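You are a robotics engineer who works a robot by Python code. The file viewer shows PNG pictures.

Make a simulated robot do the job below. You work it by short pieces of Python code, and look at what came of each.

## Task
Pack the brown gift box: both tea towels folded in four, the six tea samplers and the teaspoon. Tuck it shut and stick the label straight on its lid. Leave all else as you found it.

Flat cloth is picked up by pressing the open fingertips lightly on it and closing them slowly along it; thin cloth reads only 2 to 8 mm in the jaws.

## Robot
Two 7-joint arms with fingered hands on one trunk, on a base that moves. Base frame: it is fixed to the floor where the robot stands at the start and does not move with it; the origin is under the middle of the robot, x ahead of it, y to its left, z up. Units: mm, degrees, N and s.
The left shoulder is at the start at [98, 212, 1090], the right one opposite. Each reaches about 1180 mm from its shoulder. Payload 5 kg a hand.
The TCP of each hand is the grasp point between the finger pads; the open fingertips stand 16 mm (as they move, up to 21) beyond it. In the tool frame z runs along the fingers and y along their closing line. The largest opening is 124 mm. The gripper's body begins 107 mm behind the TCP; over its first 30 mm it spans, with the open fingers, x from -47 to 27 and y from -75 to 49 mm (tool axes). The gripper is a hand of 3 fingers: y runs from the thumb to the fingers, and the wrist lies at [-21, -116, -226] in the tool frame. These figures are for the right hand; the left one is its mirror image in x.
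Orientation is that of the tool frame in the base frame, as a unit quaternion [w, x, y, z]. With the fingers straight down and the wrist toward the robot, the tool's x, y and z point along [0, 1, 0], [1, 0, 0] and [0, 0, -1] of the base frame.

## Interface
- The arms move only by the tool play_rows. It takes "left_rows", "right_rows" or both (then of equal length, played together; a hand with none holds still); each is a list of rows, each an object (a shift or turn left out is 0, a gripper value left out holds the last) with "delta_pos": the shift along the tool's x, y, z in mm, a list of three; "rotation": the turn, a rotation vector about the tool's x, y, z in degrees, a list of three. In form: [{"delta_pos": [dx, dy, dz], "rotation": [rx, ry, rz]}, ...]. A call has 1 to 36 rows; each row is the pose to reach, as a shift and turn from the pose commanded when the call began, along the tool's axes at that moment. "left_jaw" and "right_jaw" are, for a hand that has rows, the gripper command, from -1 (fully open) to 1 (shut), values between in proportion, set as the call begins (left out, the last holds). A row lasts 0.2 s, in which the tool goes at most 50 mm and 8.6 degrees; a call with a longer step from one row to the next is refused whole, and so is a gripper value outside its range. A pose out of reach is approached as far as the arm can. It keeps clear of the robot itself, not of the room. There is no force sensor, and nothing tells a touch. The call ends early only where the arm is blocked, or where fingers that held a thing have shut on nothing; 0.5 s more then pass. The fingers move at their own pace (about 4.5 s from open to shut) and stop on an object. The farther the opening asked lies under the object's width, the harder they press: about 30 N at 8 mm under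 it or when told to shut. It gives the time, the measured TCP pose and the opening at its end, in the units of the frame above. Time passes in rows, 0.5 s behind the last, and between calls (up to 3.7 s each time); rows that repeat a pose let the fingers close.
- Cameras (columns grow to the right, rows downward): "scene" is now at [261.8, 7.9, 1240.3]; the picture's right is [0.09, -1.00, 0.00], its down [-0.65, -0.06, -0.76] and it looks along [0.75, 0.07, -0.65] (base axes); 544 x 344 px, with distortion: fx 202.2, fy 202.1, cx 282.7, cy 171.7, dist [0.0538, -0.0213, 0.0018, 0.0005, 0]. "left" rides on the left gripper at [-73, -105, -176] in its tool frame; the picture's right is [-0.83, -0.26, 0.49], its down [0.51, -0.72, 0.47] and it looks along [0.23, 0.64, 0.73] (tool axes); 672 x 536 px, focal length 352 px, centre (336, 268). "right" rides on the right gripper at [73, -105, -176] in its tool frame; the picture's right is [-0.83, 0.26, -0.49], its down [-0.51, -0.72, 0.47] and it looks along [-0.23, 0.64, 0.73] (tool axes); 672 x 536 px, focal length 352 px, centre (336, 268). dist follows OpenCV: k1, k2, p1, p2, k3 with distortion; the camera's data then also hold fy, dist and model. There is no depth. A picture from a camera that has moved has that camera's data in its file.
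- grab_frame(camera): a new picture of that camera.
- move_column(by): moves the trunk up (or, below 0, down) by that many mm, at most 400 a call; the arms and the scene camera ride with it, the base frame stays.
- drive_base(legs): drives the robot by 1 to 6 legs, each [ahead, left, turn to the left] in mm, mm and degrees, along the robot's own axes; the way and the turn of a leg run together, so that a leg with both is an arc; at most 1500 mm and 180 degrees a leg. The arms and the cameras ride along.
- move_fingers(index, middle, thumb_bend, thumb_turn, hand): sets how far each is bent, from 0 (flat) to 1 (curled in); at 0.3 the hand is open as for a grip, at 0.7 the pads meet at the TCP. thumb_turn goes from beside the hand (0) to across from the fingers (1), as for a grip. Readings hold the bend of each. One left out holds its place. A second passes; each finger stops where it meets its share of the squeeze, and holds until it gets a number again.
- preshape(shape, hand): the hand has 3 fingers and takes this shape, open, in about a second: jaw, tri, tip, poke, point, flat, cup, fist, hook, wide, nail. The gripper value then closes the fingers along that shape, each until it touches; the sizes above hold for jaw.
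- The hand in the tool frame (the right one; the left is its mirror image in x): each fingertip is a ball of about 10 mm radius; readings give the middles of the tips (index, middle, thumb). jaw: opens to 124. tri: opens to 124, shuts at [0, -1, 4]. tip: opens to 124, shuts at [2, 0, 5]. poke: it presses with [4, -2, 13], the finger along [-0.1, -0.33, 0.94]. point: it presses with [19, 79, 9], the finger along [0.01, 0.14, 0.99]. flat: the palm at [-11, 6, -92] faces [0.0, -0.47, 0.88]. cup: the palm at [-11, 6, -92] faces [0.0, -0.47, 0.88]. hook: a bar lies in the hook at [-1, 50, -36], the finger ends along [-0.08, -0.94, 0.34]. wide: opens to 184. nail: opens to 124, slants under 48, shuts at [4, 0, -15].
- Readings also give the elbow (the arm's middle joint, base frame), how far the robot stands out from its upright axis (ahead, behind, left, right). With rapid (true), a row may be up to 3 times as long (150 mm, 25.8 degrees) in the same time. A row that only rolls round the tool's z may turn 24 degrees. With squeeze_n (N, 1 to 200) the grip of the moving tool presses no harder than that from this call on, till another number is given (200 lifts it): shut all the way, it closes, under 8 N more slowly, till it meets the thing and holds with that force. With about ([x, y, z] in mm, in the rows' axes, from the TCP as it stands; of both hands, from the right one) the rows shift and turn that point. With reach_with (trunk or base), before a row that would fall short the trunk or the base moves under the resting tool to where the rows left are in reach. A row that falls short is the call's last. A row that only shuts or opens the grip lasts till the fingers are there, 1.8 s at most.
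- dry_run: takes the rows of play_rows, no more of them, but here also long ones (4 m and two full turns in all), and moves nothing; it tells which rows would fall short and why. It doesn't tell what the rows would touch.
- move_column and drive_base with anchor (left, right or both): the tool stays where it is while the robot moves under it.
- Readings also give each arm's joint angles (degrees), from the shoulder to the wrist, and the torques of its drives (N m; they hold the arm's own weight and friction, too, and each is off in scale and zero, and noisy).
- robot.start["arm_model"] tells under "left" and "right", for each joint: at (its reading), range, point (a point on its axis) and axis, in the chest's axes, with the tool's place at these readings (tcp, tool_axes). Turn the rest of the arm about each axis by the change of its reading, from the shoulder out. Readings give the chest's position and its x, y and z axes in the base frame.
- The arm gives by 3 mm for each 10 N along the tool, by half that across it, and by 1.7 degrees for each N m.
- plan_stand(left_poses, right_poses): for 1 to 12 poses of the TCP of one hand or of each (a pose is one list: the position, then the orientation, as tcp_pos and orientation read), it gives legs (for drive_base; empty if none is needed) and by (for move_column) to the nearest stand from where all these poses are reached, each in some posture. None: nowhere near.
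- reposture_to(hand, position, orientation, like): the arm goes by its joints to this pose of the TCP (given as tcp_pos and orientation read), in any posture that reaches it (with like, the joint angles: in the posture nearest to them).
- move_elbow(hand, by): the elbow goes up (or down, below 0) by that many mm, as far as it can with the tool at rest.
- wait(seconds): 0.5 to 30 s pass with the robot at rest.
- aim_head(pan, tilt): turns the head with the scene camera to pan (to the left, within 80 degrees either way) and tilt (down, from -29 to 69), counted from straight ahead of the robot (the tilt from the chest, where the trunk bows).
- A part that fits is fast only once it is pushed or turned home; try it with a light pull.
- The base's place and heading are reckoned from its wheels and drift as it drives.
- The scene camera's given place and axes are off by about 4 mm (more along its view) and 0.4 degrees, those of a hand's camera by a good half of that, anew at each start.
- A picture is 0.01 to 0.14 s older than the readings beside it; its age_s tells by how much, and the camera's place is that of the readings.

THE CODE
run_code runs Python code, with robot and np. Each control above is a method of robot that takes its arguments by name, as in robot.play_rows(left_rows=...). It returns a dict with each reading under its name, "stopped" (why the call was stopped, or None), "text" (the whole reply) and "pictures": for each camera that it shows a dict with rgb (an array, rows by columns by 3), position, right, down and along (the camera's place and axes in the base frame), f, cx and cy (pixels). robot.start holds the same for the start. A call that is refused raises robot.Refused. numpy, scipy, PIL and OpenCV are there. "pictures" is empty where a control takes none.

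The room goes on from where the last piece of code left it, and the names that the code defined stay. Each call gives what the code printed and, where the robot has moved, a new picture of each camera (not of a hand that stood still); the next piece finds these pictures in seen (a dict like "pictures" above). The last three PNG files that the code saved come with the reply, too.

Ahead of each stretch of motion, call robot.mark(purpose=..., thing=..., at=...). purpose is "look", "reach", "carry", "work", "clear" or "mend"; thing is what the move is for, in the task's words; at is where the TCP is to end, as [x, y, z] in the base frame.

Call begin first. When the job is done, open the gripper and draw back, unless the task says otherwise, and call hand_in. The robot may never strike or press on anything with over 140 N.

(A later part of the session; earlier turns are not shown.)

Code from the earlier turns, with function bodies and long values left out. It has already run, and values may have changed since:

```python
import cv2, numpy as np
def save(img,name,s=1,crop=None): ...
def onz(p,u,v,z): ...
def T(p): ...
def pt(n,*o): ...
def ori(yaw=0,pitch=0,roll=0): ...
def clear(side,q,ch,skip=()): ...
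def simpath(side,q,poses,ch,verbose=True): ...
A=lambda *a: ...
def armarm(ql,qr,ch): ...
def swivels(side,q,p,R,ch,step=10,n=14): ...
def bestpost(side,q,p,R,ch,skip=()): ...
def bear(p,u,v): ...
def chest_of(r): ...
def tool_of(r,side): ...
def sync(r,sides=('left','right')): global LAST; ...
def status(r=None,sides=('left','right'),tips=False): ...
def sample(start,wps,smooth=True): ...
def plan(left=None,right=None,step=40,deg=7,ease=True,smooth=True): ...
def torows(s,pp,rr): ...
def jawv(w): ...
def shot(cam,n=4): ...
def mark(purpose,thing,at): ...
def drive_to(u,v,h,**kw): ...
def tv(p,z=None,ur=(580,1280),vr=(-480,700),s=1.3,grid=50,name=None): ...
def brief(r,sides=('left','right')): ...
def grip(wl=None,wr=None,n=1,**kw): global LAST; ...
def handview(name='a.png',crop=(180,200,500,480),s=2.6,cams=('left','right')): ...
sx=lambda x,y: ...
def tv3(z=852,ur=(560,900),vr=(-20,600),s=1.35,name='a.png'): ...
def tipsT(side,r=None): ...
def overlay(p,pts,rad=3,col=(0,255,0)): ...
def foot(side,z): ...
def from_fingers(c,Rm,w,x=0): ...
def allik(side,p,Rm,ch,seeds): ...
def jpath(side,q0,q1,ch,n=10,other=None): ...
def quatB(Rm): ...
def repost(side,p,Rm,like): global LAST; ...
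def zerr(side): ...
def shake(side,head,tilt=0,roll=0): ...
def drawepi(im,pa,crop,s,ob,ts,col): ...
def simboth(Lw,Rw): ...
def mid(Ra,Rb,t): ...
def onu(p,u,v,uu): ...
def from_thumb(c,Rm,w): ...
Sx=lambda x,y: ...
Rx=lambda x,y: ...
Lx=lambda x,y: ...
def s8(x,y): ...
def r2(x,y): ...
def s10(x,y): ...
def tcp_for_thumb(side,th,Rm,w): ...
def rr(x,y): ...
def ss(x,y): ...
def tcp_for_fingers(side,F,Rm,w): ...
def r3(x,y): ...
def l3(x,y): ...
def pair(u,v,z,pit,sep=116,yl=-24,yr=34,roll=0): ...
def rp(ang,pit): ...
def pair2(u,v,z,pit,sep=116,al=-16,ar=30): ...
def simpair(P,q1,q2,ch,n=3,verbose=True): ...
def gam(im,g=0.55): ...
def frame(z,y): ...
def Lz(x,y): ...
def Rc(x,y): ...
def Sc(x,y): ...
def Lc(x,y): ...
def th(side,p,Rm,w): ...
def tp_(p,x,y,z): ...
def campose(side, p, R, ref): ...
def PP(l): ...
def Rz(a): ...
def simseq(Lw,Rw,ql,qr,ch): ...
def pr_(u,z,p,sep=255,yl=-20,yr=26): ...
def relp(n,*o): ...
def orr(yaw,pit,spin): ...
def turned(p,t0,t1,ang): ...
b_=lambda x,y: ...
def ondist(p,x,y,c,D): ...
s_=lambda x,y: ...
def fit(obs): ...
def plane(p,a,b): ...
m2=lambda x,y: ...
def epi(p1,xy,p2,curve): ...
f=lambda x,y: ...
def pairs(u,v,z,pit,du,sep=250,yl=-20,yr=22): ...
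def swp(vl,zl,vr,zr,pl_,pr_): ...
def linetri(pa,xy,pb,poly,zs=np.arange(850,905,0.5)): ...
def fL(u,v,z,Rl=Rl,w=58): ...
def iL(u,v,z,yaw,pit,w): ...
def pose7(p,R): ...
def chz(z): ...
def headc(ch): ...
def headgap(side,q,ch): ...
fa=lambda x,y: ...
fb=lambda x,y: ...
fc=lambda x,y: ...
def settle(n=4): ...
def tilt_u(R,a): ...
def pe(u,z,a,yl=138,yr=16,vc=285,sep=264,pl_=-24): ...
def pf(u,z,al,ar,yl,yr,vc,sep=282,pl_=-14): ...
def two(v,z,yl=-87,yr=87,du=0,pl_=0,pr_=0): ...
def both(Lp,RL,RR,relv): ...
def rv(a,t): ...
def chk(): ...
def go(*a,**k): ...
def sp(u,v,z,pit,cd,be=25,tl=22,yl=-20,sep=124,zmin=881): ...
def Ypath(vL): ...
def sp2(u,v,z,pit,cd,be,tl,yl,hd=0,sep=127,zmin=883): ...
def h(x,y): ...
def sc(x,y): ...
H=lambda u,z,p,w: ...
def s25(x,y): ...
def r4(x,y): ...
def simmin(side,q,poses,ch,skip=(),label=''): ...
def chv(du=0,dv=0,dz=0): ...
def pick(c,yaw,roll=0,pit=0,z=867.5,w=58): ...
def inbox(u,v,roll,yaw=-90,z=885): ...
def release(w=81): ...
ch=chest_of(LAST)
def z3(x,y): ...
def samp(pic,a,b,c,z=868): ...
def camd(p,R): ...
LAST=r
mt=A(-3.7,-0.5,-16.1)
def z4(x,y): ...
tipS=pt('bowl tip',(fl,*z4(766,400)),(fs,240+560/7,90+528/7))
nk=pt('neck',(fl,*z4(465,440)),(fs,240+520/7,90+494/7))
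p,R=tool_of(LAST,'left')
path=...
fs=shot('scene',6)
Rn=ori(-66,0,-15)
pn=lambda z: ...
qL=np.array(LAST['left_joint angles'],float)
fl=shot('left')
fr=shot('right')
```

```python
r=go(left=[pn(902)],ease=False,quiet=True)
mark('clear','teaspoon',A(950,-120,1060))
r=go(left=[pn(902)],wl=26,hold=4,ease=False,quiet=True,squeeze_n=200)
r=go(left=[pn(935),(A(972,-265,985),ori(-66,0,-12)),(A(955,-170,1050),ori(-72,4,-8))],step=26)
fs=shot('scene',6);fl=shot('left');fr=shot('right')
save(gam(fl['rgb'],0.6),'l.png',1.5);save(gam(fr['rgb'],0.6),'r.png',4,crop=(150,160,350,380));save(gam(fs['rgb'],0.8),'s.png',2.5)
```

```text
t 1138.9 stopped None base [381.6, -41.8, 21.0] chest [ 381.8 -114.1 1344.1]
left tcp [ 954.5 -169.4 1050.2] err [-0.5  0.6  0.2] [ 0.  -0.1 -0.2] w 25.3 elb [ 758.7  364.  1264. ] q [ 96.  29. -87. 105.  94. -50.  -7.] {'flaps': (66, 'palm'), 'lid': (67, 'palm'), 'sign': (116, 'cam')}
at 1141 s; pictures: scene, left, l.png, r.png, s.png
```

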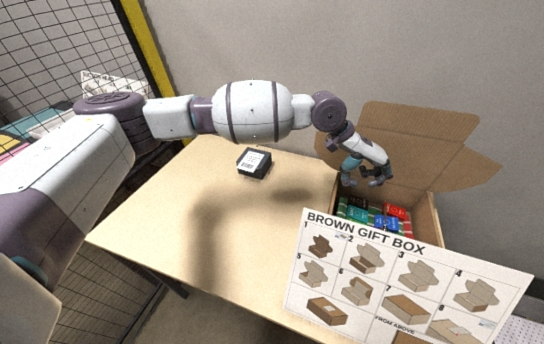

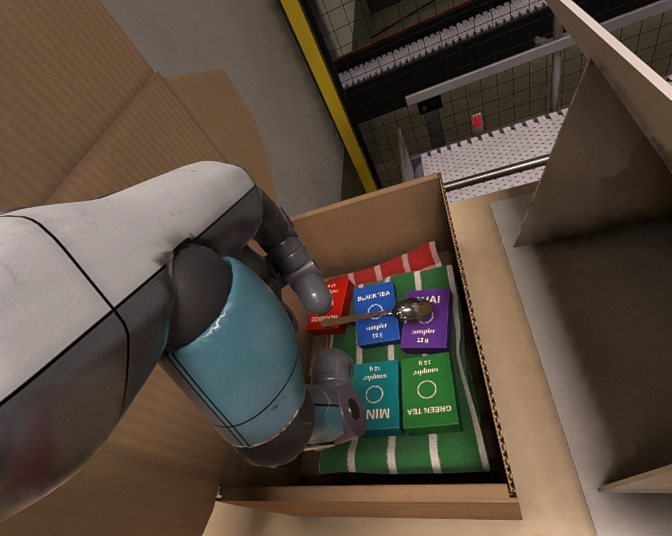

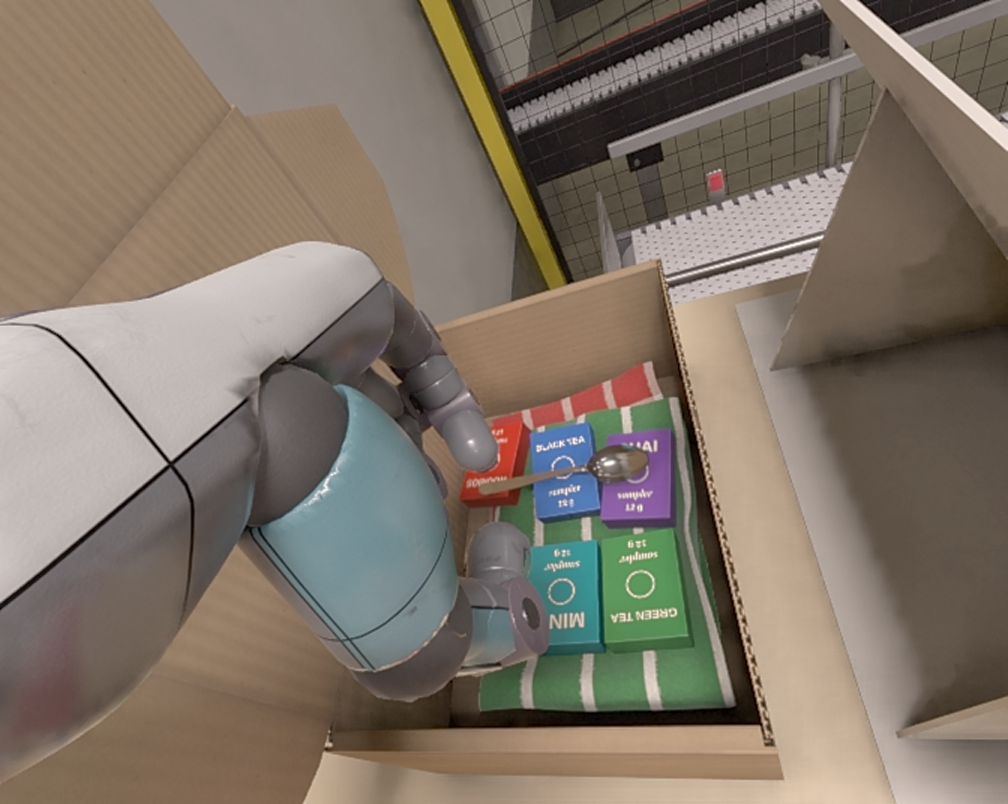

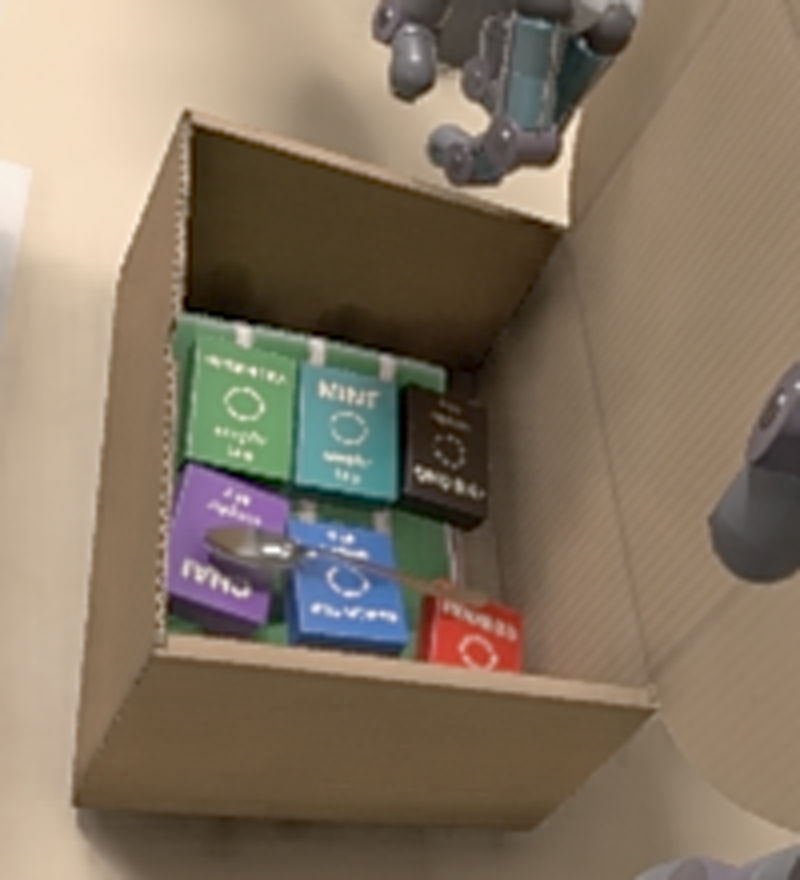

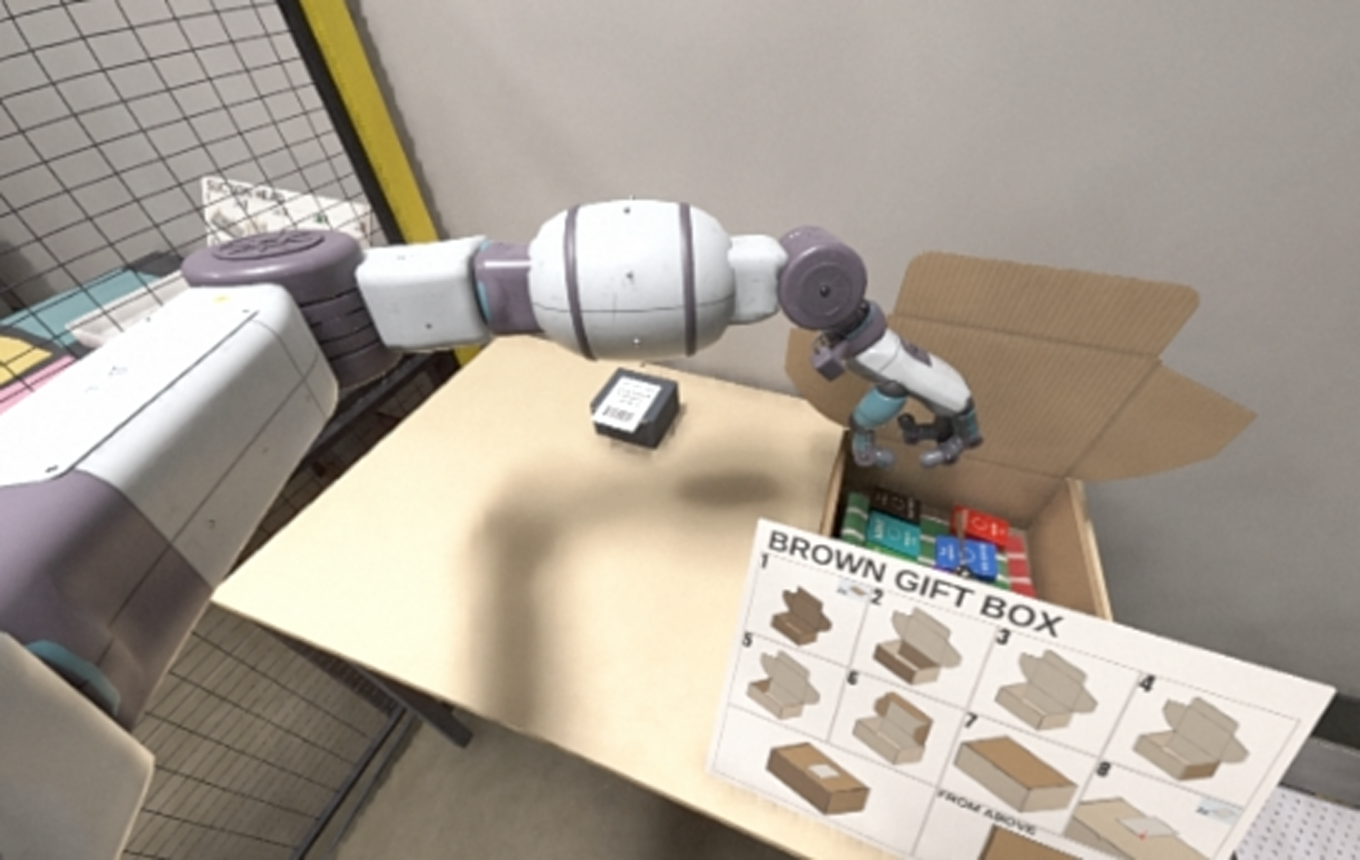

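```python
a=shot('right',1);fl=shot('left',1);b=shot('right',1)
save(np.hstack([gam(x['rgb'],0.6)[220:345,180:295] for x in (a,b)]),'r.png',5);save(gam(fl['rgb'],0.6),'l.png',4,crop=(290,220,520,500))
```

```text
at 1142 s; pictures: r.png, l.png
```

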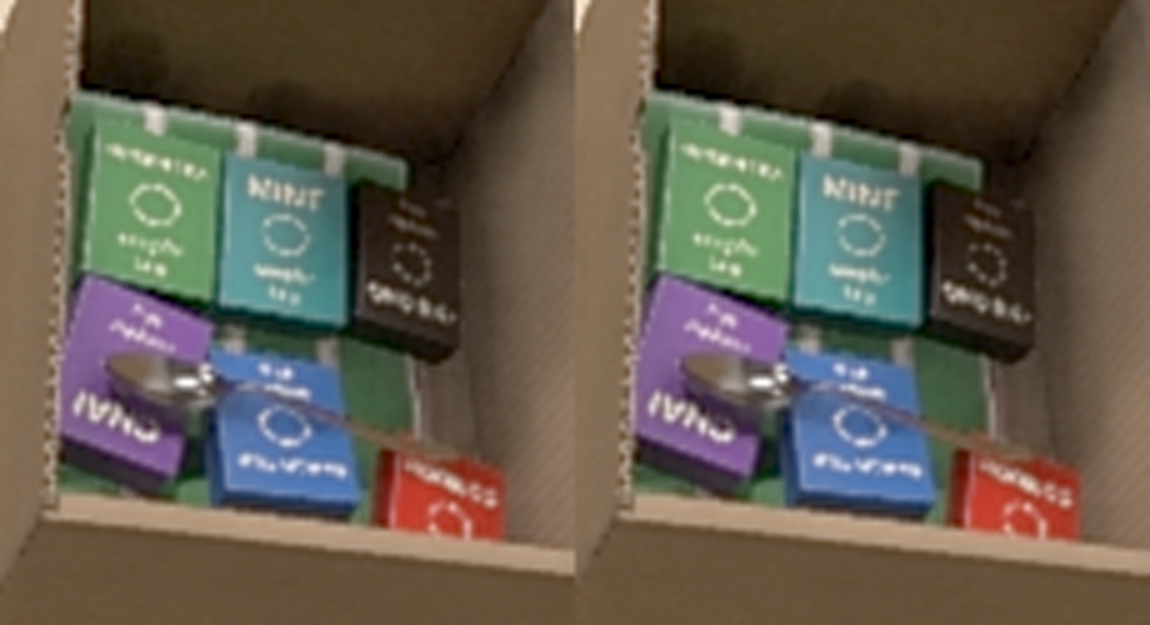

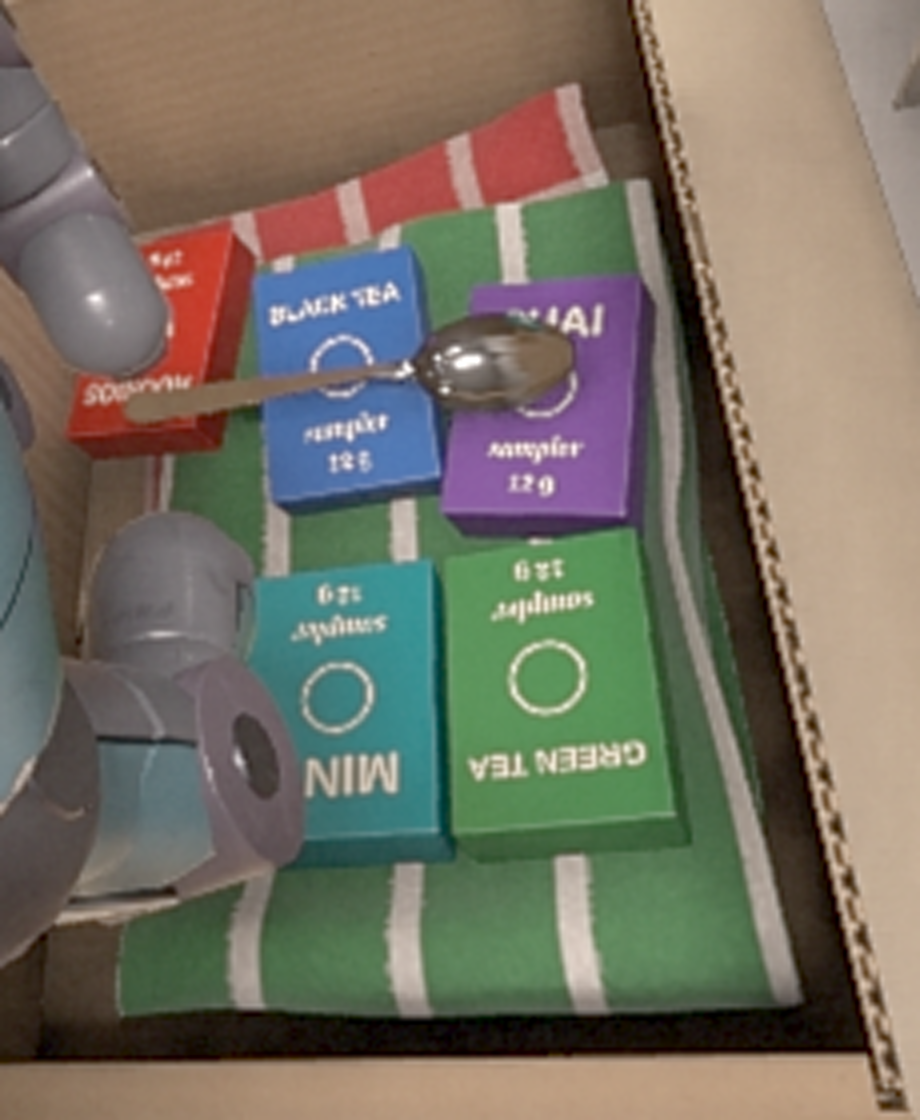

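```python
f0=shot('left',1)
r=robot.wait(seconds=4); LAST=r
f1=shot('left',1)
save(np.hstack([gam(x['rgb'],0.6)[220:500,290:520] for x in (f0,f1)]),'l.png',3)
```

```text
at 1146 s; pictures: scene, l.png
```

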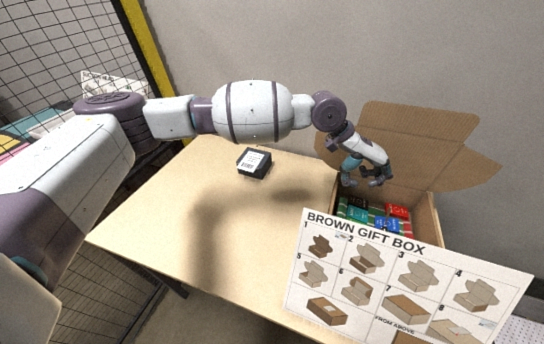

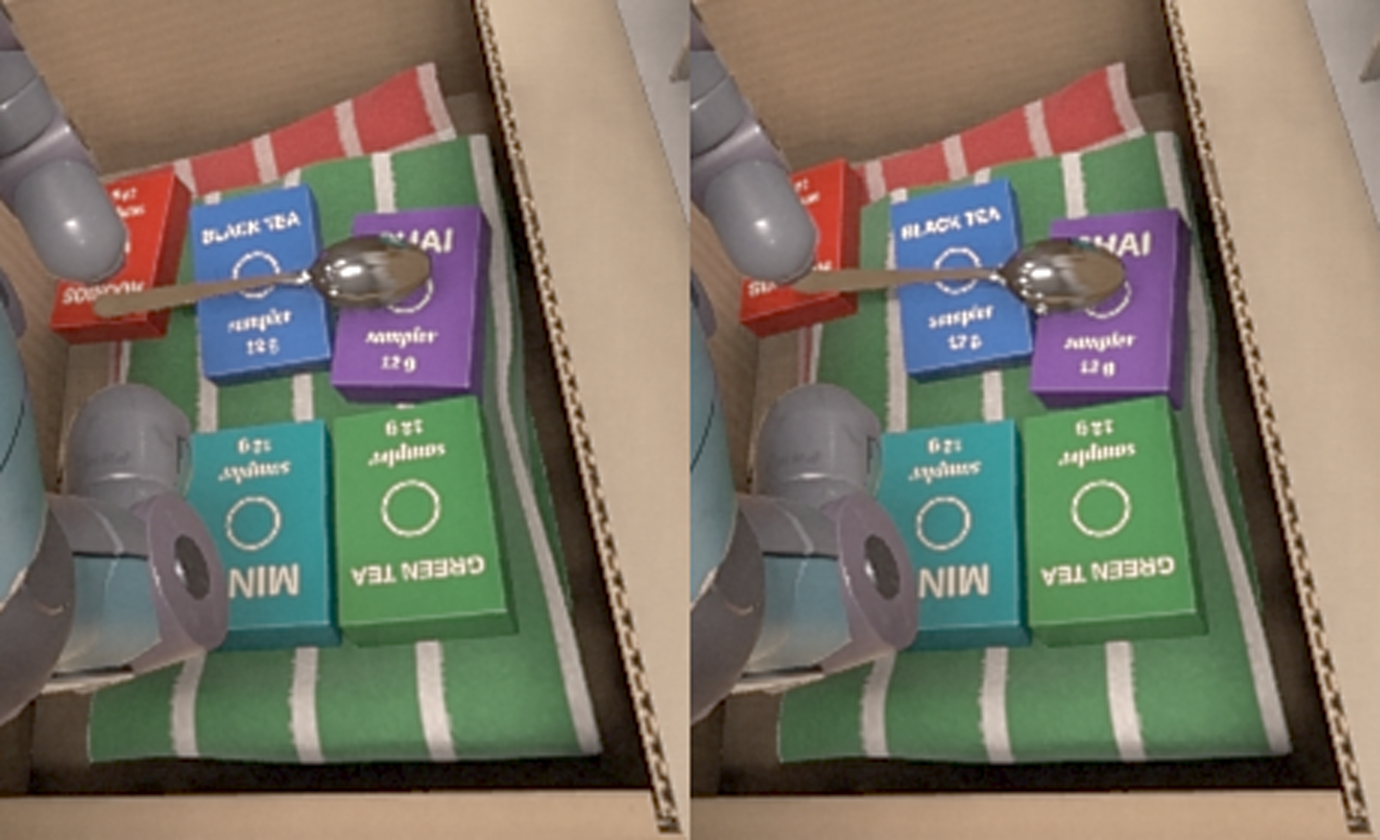

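```python
ims=[shot('left',1)]
for i in range(2):
    r=robot.wait(seconds=3); LAST=r; ims.append(shot('left',1))
save(np.hstack([gam(x['rgb'],0.6)[220:500,290:520] for x in ims]),'l.png',2.2)
fr=shot('right',1); save(gam(fr['rgb'],0.6),'r.png',5,crop=(180,220,295,345))
```

```text
at 1152 s; pictures: scene, l.png, r.png
```

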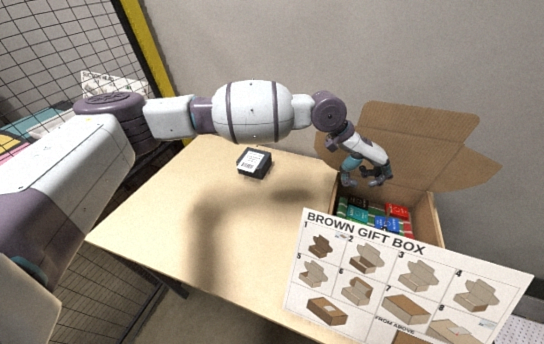

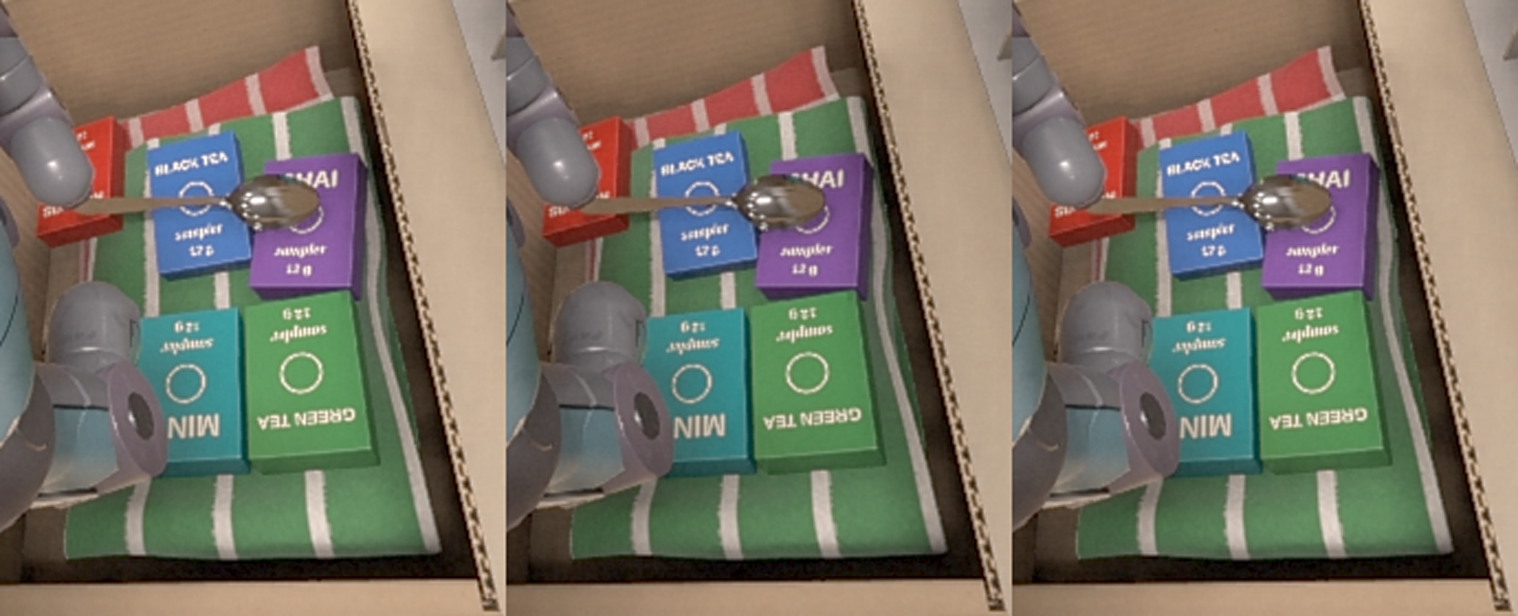

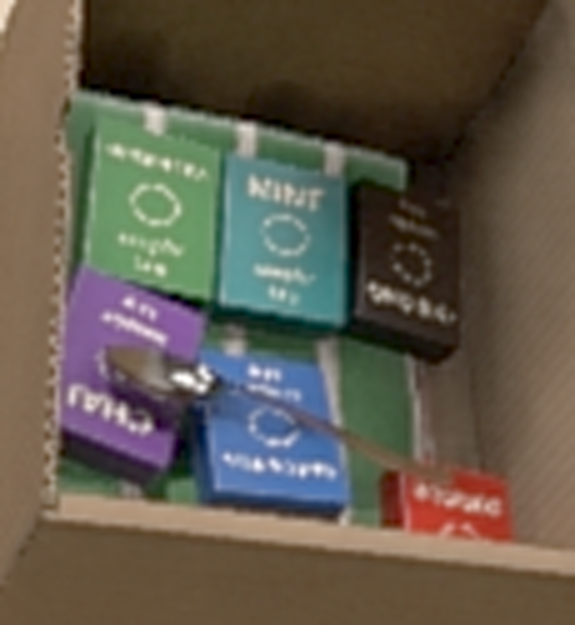

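```python
fs=shot('scene',8);fl=shot('left',6);fr=shot('right',6)
save(gam(fs['rgb'],0.8),'s.png',5,crop=(300,85,520,260));save(gam(fl['rgb'],0.7),'l.png',2,crop=(0,0,560,536));save(gam(fr['rgb'],0.7),'r.png',3,crop=(150,90,450,400))
for f in (fs,fl,fr): print(np.round(T(f['position'])))
```

```text
[ 516.  -79. 1506.]
[ 874.  -76. 1225.]
[ 777. -679. 1422.]
at 1152 s; pictures: s.png, l.png, r.png
```

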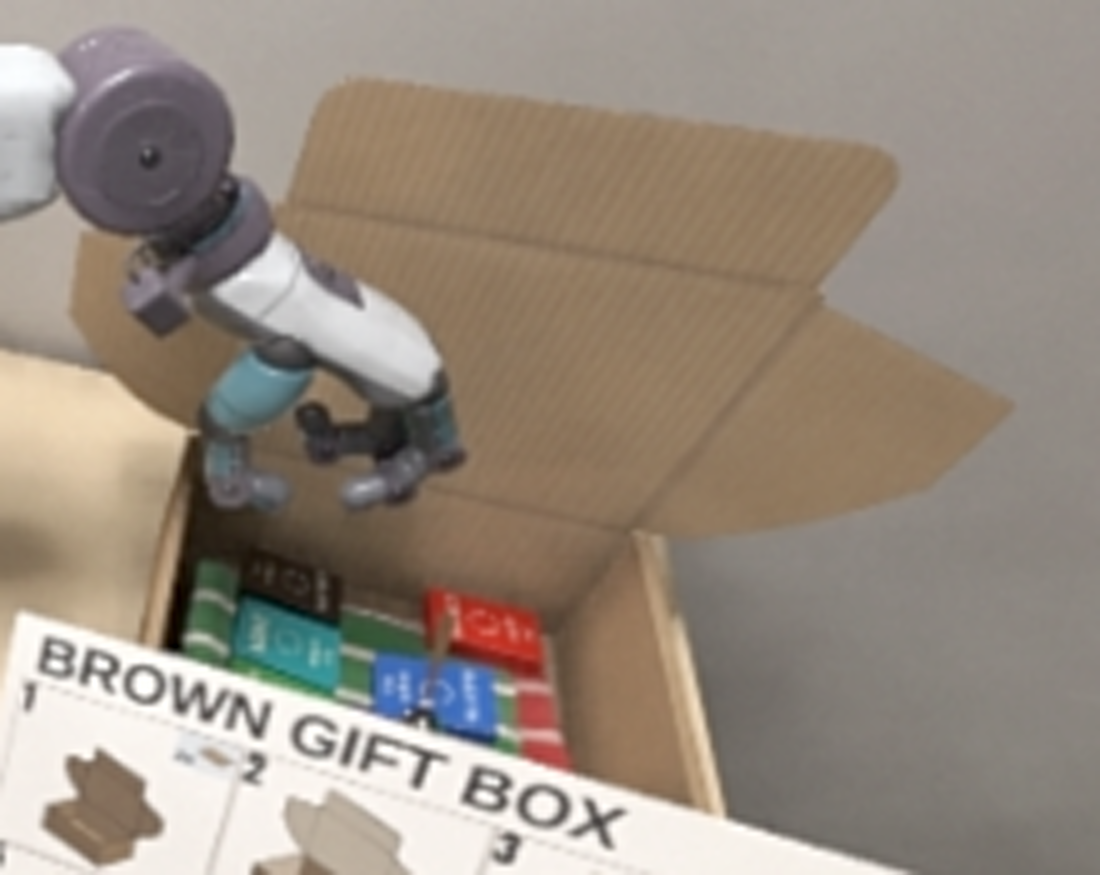

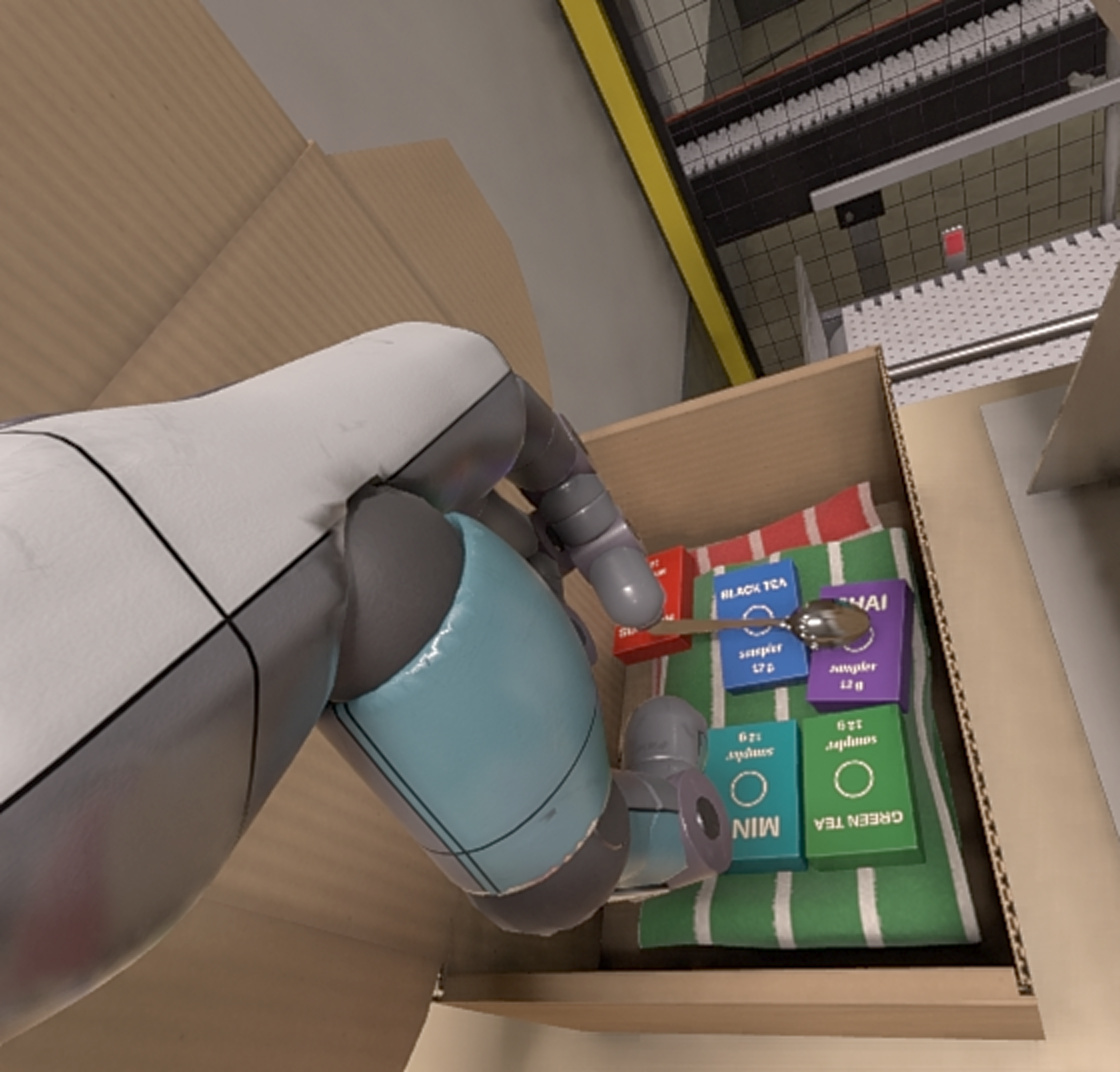

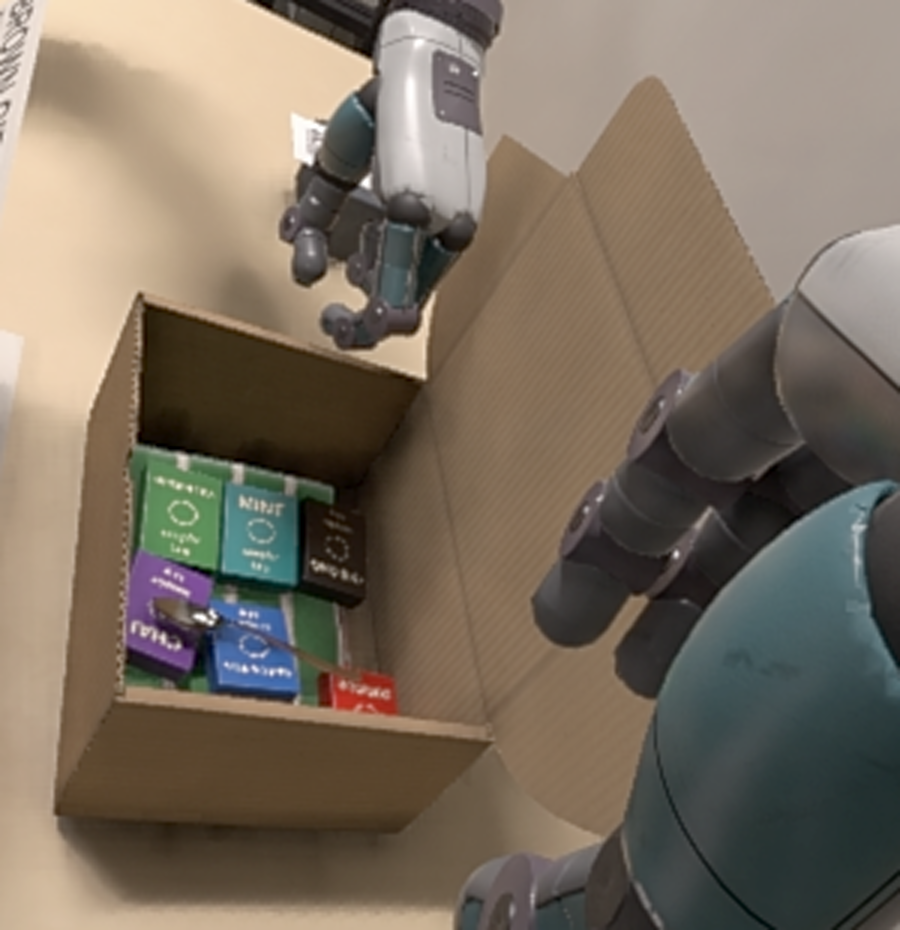

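```python
S=lambda x,y:(fs,300+x/5,85+y/5); Lc=lambda x,y:(fl,x/2,y/2); Rc=lambda x,y:(fr,150+x/3,90+y/3)
pt('crease L',S(288,203),Rc(572,176))
pt('crease R',S(820,291),Lc(313,142))
pt('R flap top tip',S(1016,406),Lc(447,139))
pt('R flap low tip',S(929,488),Lc(512,243))
pt('L flap top tip',S(80,235),Rc(505,135))
pt('BL top outer',S(186,434),Lc(440,1003),Rc(425,379))
pt('BR top outer',S(662,535),Rc(490,740))
pt('FL top outer',Lc(1032,994),Rc(141,294))
pt('FR top outer',Lc(879,347),Rc(117,698))
print('left wall inner/outer',[np.round(T(onz(fl,x/2,y/2,974)),1) for x,y in ((445,972),(440,1003),(1012,967),(1015,994),(1032,994),(874,347))])
print('tuck top',np.round(onu(fs,300+355/5,85+78/5,1080)),np.round(onu(fs,300+870/5,85+147/5,1080)))
```

```text
crease L [1081.3 -117.9 1174.2] [0.5, 0.5]
crease R [1081.5 -384.5 1172.5] [3.1, 3.1]
R flap top tip [1082.7 -498.6 1124.8] [3.6, 3.6]
R flap low tip [1083.2 -499.3 1057.9] [4.6, 4.6]
L flap top tip [1082.5    0.9 1126.6] [2.6, 2.6]
BL top outer [1080.2  -98.1  973.3] [0.3, 4.7, 4.9]
BR top outer [1080.4 -401.4  982.4] [0.6, 0.6]
FL top outer [ 877.3 -102.7  977.6] [3.9, 3.9]
FR top outer [ 879.7 -396.4  973.1] [3.1, 3.1]
left wall inner/outer [array([1074.4, -107.7,  974. ]), array([1073.7,  -98. ,  974. ]), array([ 877.1, -108.8,  974. ]), array([ 877.8, -102.4,  974. ]), array([ 873.4, -102.4,  974. ]), array([ 879.1, -395.4,  974. ])]
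tuck top [1080. -131. 1253.] [1080. -359. 1255.]
at 1152 s; pictures: none, as the robot has not moved
```

```python
mark('reach','lid of the gift box (tuck flap)',A(1060,-135,1105))
r=robot.preshape(shape='poke',hand='left'); print(r['left_fingertips'],r['left_bend'])
r=robot.preshape(shape='poke',hand='right'); LAST=r; print(r['left_fingertips'],r['left_bend'],r['right_fingertips'],r['right_bend'])
fs=shot('scene',6);fl=shot('left');fr=shot('right')
save(gam(fs['rgb'],0.8),'s.png',8,crop=(305,100,420,205));save(gam(fr['rgb'],0.7),'r.png',1.8);save(gam(fl['rgb'],0.7),'l.png',1.5)
```

```text
[[-3.8, 6.2, 6.0], [12.7, -4.4, -53.0], [-18.2, -0.1, -43.1]] [0.68, 0.91, 1.0, 0.89]
[[-4.7, 1.2, 4.4], [13.7, -3.9, -56.3], [-7.9, -4.1, -49.6]] [0.71, 0.93, 1.0, 1.0] [[3.8, 1.1, 3.5], [-13.0, -3.7, -52.0], [20.2, 1.0, -42.6]] [0.71, 0.91, 1.0, 0.85]
at 1155 s; pictures: scene, right, left, s.png, r.png, l.png
```

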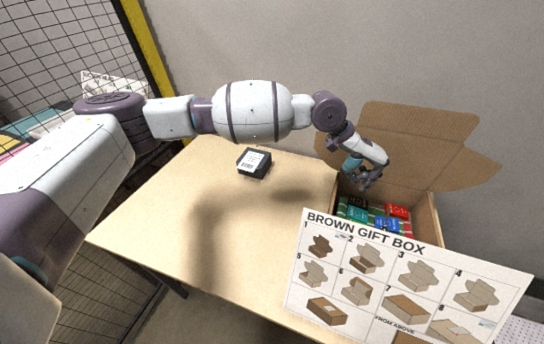

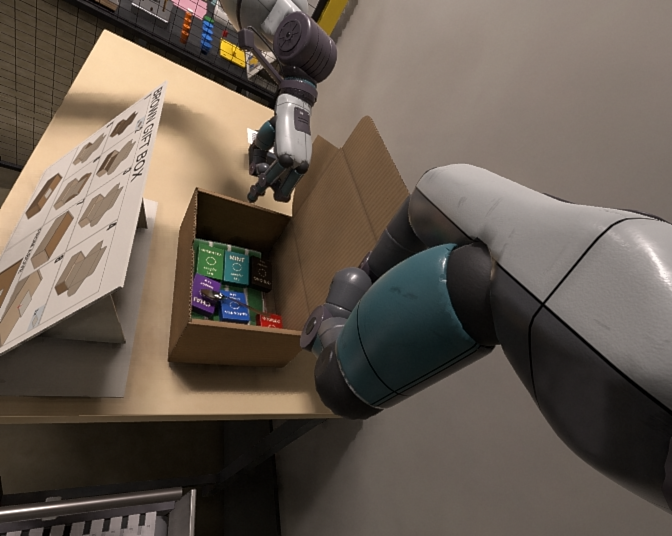

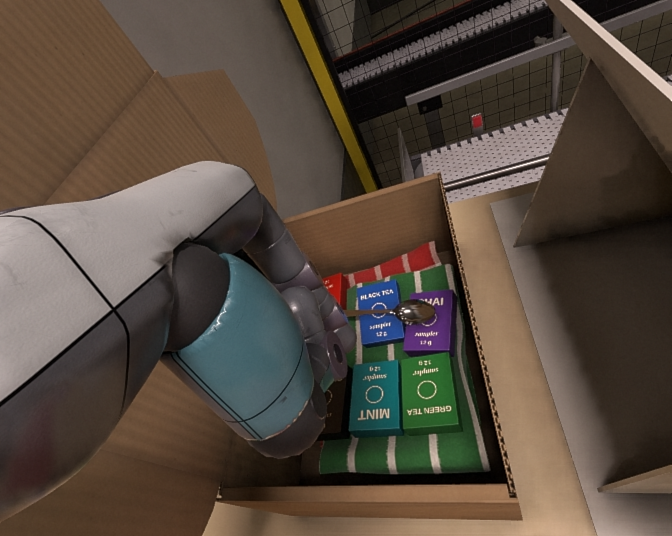

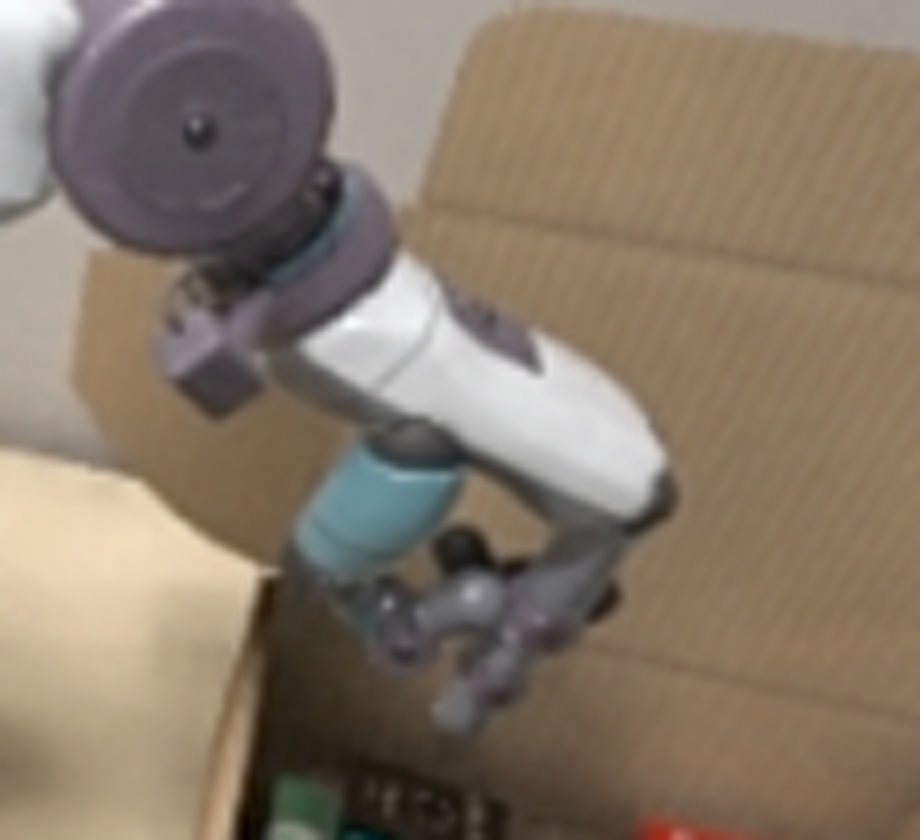

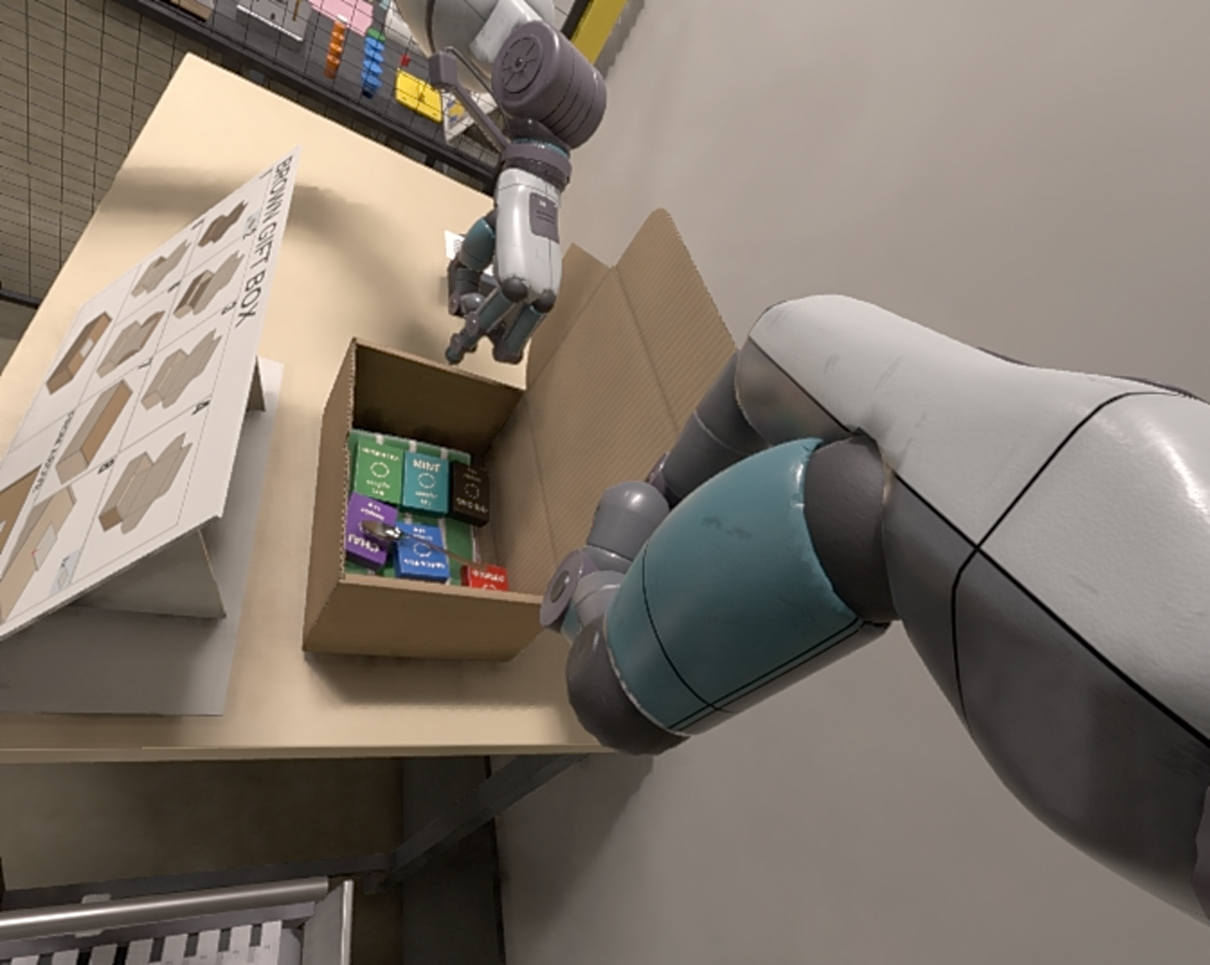

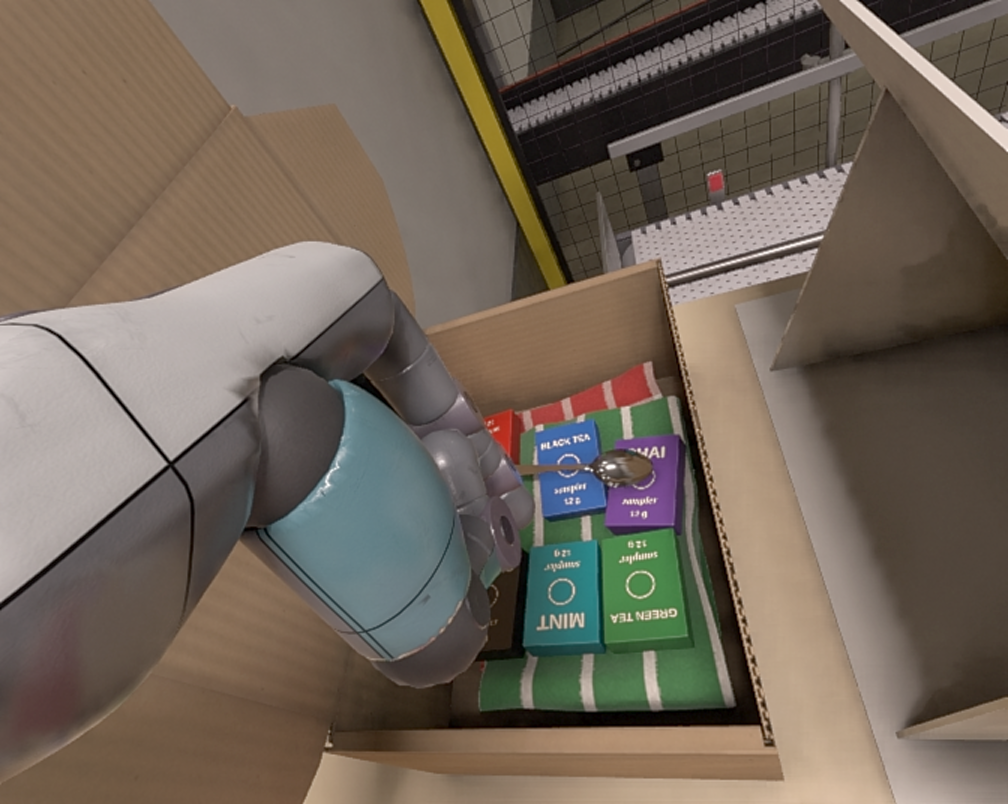

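```python
fs=shot('scene',3); fl=shot('left',3); fr=shot('right',3)
save(fs['rgb'],'s.png',2.5); save(fl['rgb'],'l.png',1.5); save(fr['rgb'],'r.png',1.5)
```

```text
at 1155 s; pictures: s.png, l.png, r.png
```

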